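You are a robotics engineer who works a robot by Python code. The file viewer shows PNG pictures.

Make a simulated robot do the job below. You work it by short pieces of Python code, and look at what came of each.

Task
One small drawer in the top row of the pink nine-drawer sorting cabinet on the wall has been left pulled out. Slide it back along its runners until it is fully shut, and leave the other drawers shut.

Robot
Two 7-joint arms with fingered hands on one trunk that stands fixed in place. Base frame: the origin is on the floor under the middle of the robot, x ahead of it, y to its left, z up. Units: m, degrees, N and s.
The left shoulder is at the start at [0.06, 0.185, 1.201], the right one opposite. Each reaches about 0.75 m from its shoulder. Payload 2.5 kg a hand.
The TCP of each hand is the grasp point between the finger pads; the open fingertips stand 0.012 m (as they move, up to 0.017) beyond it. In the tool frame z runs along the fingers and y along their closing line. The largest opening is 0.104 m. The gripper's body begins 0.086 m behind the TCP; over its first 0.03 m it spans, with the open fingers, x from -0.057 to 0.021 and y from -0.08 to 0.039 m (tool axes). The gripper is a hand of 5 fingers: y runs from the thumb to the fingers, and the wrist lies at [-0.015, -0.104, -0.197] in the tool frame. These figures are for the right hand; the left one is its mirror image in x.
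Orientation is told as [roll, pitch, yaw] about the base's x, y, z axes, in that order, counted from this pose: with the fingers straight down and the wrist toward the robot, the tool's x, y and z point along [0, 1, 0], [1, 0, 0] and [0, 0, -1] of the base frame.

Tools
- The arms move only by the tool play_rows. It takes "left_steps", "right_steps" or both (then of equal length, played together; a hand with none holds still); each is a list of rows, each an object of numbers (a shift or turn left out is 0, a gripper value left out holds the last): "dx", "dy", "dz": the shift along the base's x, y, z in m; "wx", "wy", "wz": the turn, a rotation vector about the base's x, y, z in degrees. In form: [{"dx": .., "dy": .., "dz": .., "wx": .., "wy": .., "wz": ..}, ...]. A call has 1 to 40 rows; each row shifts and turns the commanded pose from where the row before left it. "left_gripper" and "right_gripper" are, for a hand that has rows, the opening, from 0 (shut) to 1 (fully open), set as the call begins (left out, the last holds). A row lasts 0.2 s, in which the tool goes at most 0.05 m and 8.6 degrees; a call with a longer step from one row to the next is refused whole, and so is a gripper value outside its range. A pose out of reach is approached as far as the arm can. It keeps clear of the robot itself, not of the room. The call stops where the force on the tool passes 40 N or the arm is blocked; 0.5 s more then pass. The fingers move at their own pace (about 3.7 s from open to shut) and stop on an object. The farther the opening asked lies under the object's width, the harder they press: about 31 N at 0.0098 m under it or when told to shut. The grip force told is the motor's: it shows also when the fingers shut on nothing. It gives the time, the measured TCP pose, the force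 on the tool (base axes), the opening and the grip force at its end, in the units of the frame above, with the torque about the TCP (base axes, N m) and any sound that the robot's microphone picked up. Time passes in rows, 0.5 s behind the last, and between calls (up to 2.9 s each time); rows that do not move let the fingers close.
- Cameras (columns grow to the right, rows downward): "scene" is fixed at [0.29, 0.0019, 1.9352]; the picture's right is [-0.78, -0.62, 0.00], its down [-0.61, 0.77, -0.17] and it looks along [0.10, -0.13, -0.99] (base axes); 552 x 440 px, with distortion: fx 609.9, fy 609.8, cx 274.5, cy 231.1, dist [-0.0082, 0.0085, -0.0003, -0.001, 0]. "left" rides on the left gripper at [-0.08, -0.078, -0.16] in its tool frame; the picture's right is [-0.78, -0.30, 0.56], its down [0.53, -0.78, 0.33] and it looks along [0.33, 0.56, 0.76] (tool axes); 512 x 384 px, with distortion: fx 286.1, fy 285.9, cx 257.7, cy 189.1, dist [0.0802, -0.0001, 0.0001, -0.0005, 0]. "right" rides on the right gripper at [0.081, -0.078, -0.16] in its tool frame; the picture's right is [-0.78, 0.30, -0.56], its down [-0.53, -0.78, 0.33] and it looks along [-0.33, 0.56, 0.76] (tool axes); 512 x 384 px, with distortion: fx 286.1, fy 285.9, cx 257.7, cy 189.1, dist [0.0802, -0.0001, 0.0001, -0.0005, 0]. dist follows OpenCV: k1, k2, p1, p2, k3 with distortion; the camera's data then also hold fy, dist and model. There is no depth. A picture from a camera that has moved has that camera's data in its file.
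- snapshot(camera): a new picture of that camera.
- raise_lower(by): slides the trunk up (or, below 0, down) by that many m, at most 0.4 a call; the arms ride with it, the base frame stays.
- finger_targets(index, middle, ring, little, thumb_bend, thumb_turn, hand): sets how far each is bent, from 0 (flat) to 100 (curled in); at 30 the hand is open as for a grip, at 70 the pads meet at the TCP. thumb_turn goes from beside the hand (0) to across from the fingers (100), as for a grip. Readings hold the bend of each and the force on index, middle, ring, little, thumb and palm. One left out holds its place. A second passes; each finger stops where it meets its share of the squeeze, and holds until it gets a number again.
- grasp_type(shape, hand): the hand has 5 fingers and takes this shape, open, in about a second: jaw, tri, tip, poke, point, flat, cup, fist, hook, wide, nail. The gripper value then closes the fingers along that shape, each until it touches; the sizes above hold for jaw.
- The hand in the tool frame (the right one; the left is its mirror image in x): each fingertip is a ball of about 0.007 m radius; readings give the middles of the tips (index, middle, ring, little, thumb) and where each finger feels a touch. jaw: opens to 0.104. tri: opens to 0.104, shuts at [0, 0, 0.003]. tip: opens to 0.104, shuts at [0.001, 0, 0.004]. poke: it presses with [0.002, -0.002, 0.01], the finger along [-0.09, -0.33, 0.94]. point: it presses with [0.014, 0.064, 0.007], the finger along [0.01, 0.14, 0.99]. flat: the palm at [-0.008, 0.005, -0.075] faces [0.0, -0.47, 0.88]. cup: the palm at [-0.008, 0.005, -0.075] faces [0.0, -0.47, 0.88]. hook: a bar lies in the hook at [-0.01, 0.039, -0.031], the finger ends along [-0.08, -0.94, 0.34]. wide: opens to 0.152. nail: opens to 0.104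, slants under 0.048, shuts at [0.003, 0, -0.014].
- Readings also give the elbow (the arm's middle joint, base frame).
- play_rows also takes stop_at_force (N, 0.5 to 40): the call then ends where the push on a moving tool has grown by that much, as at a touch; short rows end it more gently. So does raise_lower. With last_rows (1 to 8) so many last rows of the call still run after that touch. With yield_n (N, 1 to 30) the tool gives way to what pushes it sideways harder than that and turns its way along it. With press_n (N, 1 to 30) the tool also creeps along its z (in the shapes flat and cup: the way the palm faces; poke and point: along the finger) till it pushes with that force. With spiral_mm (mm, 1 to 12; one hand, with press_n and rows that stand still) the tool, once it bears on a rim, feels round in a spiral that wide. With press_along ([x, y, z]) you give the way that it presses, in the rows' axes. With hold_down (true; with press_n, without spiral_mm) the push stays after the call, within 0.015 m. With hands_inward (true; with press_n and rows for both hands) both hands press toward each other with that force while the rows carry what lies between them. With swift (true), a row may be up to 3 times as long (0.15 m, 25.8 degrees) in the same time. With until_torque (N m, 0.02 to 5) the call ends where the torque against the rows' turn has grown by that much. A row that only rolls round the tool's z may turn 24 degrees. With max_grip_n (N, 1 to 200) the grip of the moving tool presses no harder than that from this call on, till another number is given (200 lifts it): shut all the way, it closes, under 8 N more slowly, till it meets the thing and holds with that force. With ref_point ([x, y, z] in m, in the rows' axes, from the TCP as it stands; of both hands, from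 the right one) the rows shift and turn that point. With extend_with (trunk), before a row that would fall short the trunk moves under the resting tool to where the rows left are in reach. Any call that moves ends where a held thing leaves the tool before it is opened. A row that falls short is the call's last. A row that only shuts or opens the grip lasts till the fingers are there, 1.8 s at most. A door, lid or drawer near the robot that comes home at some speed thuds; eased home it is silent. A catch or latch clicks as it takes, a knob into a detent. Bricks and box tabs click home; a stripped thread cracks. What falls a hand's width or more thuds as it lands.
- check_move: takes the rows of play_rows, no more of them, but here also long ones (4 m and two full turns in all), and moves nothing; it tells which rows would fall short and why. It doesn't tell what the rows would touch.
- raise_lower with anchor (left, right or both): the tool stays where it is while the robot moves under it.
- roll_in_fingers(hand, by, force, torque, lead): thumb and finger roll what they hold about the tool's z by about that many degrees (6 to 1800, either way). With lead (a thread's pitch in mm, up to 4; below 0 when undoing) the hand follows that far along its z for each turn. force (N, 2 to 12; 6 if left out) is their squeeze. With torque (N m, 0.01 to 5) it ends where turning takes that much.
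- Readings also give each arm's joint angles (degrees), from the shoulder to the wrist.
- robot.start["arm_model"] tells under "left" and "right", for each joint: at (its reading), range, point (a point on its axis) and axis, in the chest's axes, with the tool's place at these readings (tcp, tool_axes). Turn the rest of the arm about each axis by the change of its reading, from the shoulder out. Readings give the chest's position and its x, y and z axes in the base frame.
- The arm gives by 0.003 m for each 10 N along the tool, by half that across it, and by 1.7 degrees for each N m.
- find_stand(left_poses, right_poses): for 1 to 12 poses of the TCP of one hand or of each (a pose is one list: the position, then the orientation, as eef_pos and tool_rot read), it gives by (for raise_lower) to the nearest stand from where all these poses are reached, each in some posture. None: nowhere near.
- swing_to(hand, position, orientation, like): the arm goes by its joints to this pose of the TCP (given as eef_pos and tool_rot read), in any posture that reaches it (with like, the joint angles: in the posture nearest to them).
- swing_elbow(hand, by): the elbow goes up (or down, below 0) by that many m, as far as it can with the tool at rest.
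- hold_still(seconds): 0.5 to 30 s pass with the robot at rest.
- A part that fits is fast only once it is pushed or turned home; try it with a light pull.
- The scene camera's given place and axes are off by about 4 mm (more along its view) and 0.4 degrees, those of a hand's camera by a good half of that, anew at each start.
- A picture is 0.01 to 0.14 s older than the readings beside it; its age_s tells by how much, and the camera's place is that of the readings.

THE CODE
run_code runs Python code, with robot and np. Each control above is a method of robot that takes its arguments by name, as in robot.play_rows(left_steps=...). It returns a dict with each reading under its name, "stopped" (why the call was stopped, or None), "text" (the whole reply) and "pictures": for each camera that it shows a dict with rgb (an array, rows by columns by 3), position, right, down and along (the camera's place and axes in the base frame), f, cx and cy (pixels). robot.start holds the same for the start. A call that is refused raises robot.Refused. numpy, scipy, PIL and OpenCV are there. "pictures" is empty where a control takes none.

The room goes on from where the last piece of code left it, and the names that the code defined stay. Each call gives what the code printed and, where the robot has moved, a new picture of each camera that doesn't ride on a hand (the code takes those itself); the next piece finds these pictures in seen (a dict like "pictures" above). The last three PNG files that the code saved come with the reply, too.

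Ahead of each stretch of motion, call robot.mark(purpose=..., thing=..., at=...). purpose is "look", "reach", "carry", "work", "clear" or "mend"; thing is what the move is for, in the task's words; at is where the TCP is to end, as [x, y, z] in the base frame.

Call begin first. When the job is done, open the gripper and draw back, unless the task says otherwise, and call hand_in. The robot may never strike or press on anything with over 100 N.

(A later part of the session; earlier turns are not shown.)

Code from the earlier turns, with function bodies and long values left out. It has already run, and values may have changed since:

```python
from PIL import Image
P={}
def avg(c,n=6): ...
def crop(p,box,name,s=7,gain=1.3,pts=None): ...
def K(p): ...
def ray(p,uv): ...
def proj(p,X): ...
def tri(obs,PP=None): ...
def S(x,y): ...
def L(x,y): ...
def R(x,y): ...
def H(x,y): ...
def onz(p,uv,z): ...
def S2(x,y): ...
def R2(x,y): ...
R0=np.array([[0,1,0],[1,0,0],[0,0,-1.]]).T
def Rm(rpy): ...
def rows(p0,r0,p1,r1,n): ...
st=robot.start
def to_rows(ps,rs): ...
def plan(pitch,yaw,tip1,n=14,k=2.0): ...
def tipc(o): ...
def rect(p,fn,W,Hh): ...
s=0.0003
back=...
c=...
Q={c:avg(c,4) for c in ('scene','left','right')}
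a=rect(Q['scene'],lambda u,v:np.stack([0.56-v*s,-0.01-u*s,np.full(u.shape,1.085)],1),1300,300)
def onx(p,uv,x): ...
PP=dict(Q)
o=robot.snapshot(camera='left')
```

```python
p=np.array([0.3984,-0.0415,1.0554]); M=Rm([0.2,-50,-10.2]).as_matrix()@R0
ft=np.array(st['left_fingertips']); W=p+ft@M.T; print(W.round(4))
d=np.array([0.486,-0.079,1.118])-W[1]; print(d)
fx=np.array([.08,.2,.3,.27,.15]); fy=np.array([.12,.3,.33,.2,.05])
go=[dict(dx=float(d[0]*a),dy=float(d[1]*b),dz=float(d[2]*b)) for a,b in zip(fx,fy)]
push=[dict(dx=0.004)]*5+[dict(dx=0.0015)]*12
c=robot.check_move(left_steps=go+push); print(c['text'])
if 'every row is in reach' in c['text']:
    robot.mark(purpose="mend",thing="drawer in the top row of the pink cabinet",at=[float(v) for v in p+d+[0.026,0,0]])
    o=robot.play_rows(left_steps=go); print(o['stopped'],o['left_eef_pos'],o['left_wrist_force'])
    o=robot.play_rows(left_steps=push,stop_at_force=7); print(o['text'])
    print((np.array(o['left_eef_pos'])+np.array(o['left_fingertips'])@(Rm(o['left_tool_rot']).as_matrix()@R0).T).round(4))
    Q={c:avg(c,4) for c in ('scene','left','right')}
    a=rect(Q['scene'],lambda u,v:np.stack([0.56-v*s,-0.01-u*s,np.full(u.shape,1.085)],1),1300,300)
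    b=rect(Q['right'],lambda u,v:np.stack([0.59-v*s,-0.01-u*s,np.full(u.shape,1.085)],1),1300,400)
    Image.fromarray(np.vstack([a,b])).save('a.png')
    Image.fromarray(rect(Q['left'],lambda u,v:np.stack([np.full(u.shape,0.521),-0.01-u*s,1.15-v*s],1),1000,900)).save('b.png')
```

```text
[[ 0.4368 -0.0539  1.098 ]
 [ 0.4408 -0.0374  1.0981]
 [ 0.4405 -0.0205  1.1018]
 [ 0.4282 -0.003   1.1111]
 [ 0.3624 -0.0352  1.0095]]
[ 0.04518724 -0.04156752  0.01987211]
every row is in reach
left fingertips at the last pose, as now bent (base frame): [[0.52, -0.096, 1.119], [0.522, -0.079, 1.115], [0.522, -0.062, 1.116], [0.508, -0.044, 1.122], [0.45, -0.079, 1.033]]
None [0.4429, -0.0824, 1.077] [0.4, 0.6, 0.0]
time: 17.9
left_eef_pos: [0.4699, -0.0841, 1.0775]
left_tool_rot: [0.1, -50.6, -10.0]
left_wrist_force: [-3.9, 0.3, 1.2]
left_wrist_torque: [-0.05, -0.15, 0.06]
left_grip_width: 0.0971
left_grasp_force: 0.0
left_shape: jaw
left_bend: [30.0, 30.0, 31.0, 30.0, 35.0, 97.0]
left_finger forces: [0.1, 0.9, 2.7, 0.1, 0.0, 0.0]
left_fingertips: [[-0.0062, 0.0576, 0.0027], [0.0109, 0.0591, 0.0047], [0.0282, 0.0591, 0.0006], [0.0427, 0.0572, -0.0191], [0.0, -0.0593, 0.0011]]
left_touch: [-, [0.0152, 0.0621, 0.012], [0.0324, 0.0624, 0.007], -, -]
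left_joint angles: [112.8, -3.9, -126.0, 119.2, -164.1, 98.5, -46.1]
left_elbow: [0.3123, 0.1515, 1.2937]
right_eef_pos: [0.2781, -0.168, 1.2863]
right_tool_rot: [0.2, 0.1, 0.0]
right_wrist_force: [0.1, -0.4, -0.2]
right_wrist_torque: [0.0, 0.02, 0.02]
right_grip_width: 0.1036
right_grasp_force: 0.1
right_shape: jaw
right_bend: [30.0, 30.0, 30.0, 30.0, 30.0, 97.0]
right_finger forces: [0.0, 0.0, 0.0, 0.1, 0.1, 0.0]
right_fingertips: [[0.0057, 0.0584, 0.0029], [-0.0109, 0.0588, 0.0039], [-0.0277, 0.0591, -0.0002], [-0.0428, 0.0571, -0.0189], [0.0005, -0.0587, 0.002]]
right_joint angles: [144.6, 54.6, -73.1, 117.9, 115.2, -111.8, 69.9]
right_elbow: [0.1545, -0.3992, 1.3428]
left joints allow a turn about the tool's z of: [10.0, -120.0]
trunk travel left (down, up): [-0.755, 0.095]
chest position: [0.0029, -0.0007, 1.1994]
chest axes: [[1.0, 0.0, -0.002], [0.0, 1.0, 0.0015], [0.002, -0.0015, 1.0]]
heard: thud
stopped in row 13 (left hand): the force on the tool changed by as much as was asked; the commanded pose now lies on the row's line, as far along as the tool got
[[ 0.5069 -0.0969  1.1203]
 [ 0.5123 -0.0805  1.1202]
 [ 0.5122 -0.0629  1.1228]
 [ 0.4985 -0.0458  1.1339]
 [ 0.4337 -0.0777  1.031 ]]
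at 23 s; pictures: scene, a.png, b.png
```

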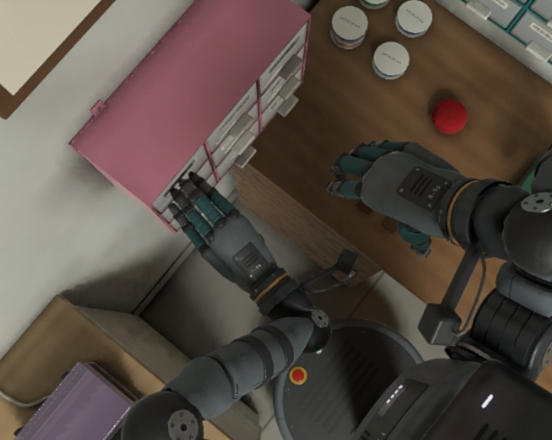

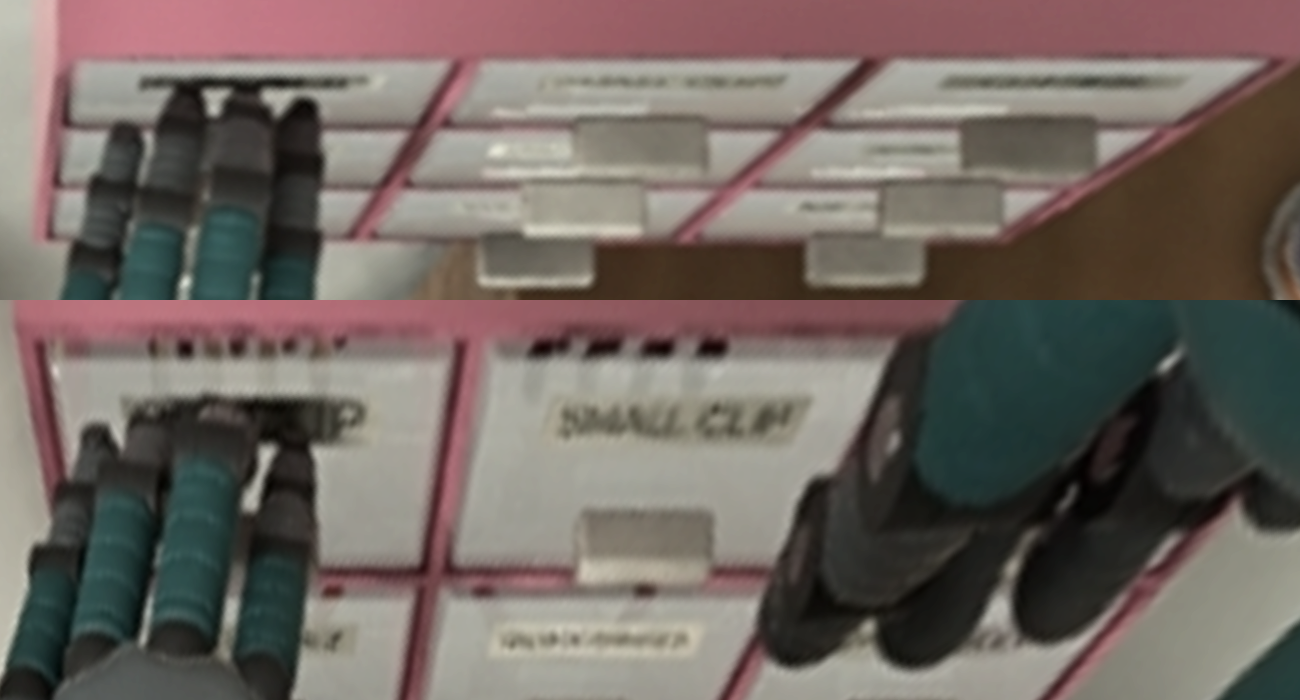

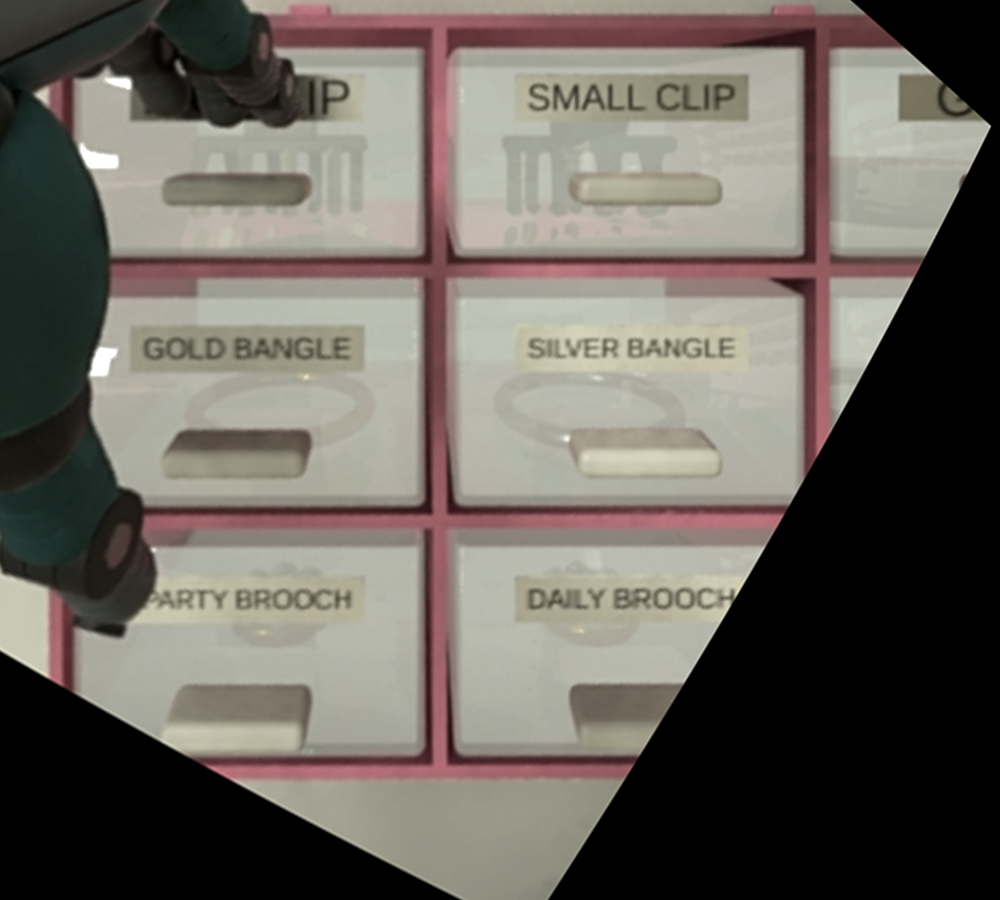

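```python
back=[dict(dx=-0.002),dict(dx=-0.004),dict(dx=-0.009),dict(dx=-0.016,dy=0.002),dict(dx=-0.02,dy=0.009,dz=-0.002),dict(dx=-0.015,dy=0.012,dz=-0.003),dict(dx=-0.006,dy=0.007,dz=-0.002)]
c=robot.check_move(left_steps=back); print(c['text'])
if 'every row is in reach' in c['text']:
    p=np.array(o['left_eef_pos'])+[sum(r.get(k,0) for r in back) for k in ('dx','dy','dz')]
    robot.mark(purpose="clear",thing="drawer in the top row of the pink cabinet",at=[float(v) for v in p])
    o=robot.play_rows(left_steps=back,left_gripper=1.0); print(o['text'])
    Q={c:avg(c,4) for c in ('scene','left','right')}
    a=rect(Q['scene'],lambda u,v:np.stack([0.56-v*s,-0.01-u*s,np.full(u.shape,1.085)],1),1300,300)
    b=rect(Q['right'],lambda u,v:np.stack([0.59-v*s,-0.01-u*s,np.full(u.shape,1.085)],1),1300,400)
    Image.fromarray(np.vstack([a,b])).save('a.png')
    Image.fromarray(np.hstack([P['scene']['rgb'],Q['scene']['rgb']])).save('b.png')
    Image.fromarray(np.hstack([Q['left']['rgb'],Q['right']['rgb']])).resize((1536,576),Image.LANCZOS).save('c.png')
```

```text
every row is in reach
left fingertips at the last pose, as now bent (base frame): [[0.438, -0.066, 1.112], [0.442, -0.05, 1.112], [0.442, -0.033, 1.115], [0.429, -0.015, 1.125], [0.363, -0.047, 1.023]]
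time: 26.9
left_eef_pos: [0.3988, -0.0541, 1.0681]
left_tool_rot: [0.1, -49.9, -9.9]
left_wrist_force: [-0.2, 0.3, 0.8]
left_wrist_torque: [0.01, -0.01, -0.01]
left_grip_width: 0.0964
left_grasp_force: 0.1
left_shape: jaw
left_bend: [30.0, 30.0, 30.0, 30.0, 35.0, 97.0]
left_finger forces: [0.0, 0.1, 0.0, 0.1, 0.1, 0.1]
left_fingertips: [[-0.0062, 0.0576, 0.0027], [0.0109, 0.0591, 0.0047], [0.0281, 0.0603, -0.0004], [0.0427, 0.0572, -0.0191], [0.0, -0.0593, 0.0011]]
left_joint angles: [111.9, -6.6, -125.6, 135.0, -160.8, 115.6, -40.0]
left_elbow: [0.3092, 0.1388, 1.2908]
right_eef_pos: [0.2779, -0.1682, 1.2864]
right_tool_rot: [0.2, 0.1, 0.0]
right_wrist_force: [-0.2, 0.5, -0.2]
right_wrist_torque: [0.05, 0.0, -0.02]
right_grip_width: 0.1036
right_grasp_force: 0.0
right_shape: jaw
right_bend: [30.0, 30.0, 30.0, 30.0, 30.0, 97.0]
right_finger forces: [0.0, 0.1, 0.0, 0.1, 0.0, 0.0]
right_fingertips: [[0.0057, 0.0584, 0.0029], [-0.0109, 0.0588, 0.0039], [-0.0277, 0.0591, -0.0002], [-0.0428, 0.0571, -0.0189], [0.0005, -0.0587, 0.002]]
right_joint angles: [144.7, 54.7, -73.0, 118.0, 115.4, -111.8, 70.0]
right_elbow: [0.1541, -0.3939, 1.3456]
left joints allow a turn about the tool's z of: [20.0, -20.0]
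trunk travel left (down, up): [-0.755, 0.095]
chest position: [0.0032, -0.002, 1.2002]
chest axes: [[1.0, 0.0, -0.0027], [0.0, 1.0, 0.0016], [0.0027, -0.0016, 1.0]]
at 32 s; pictures: scene, a.png, b.png, c.png
```

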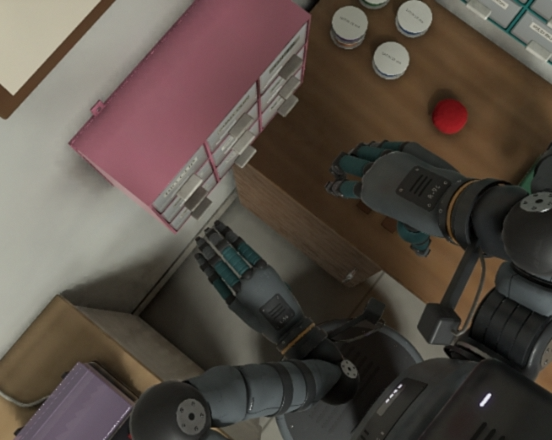

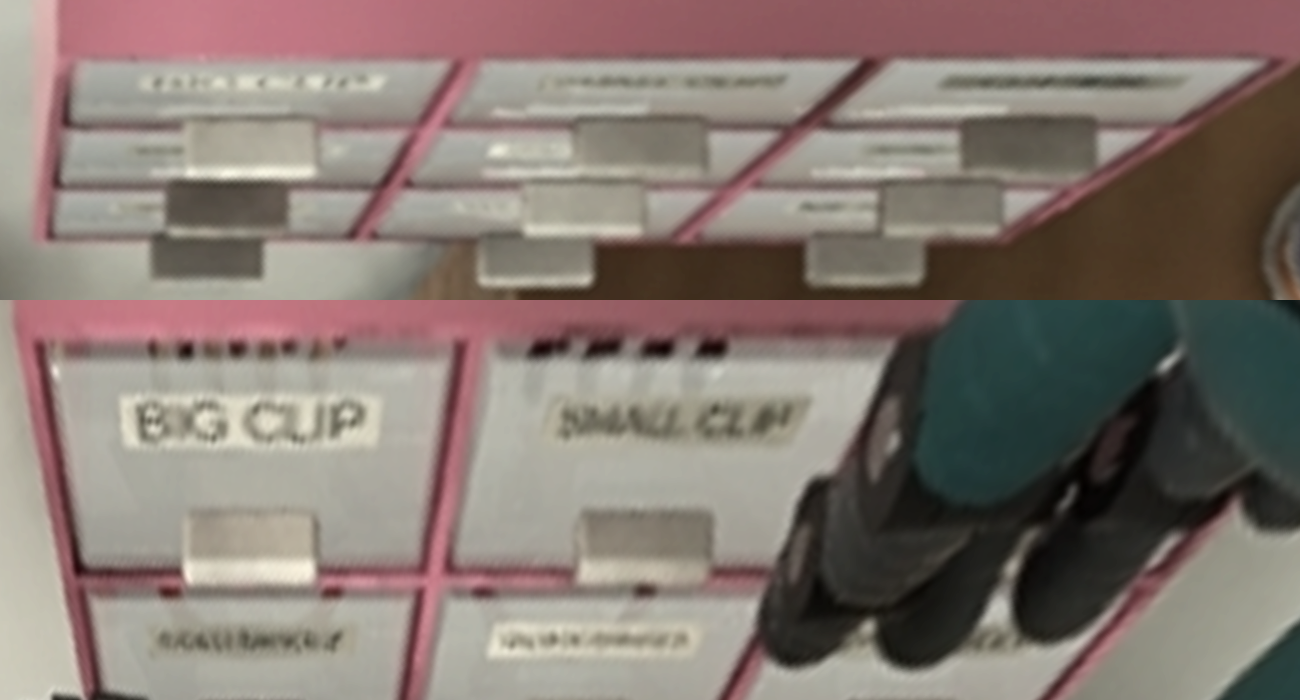

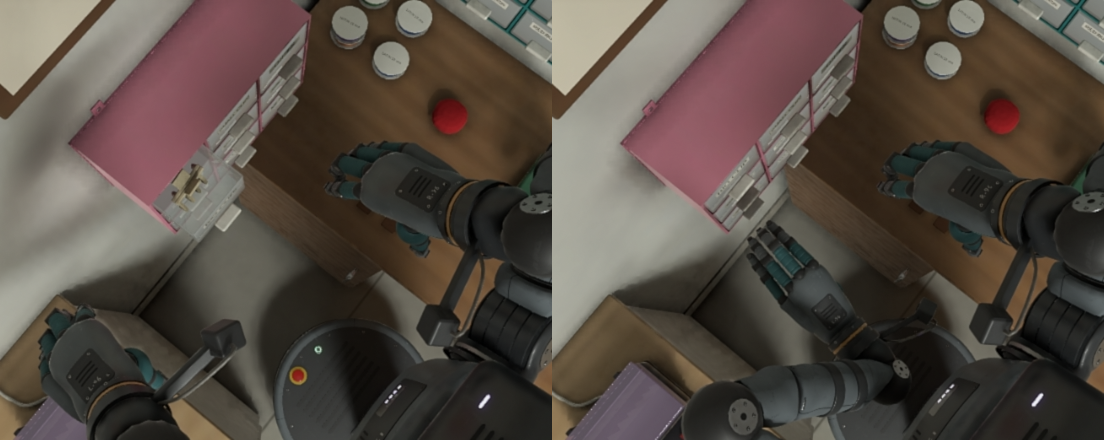

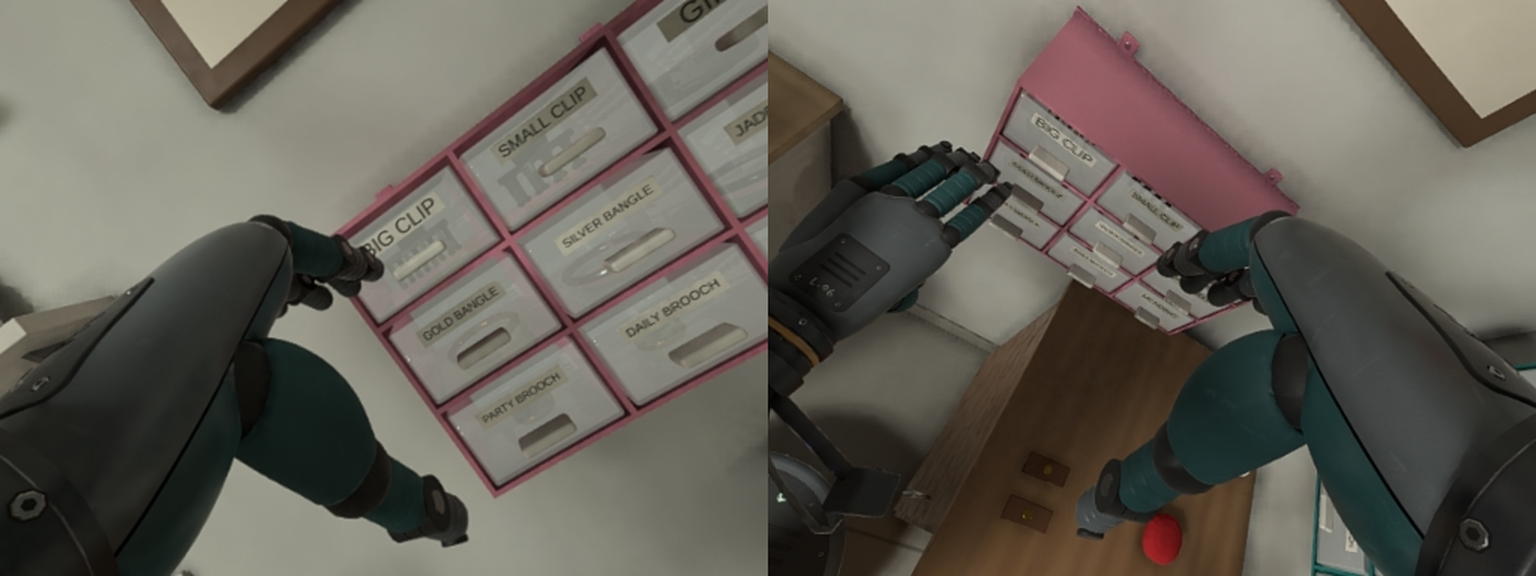

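Request:
hand_in()

```text
Handed in.
```

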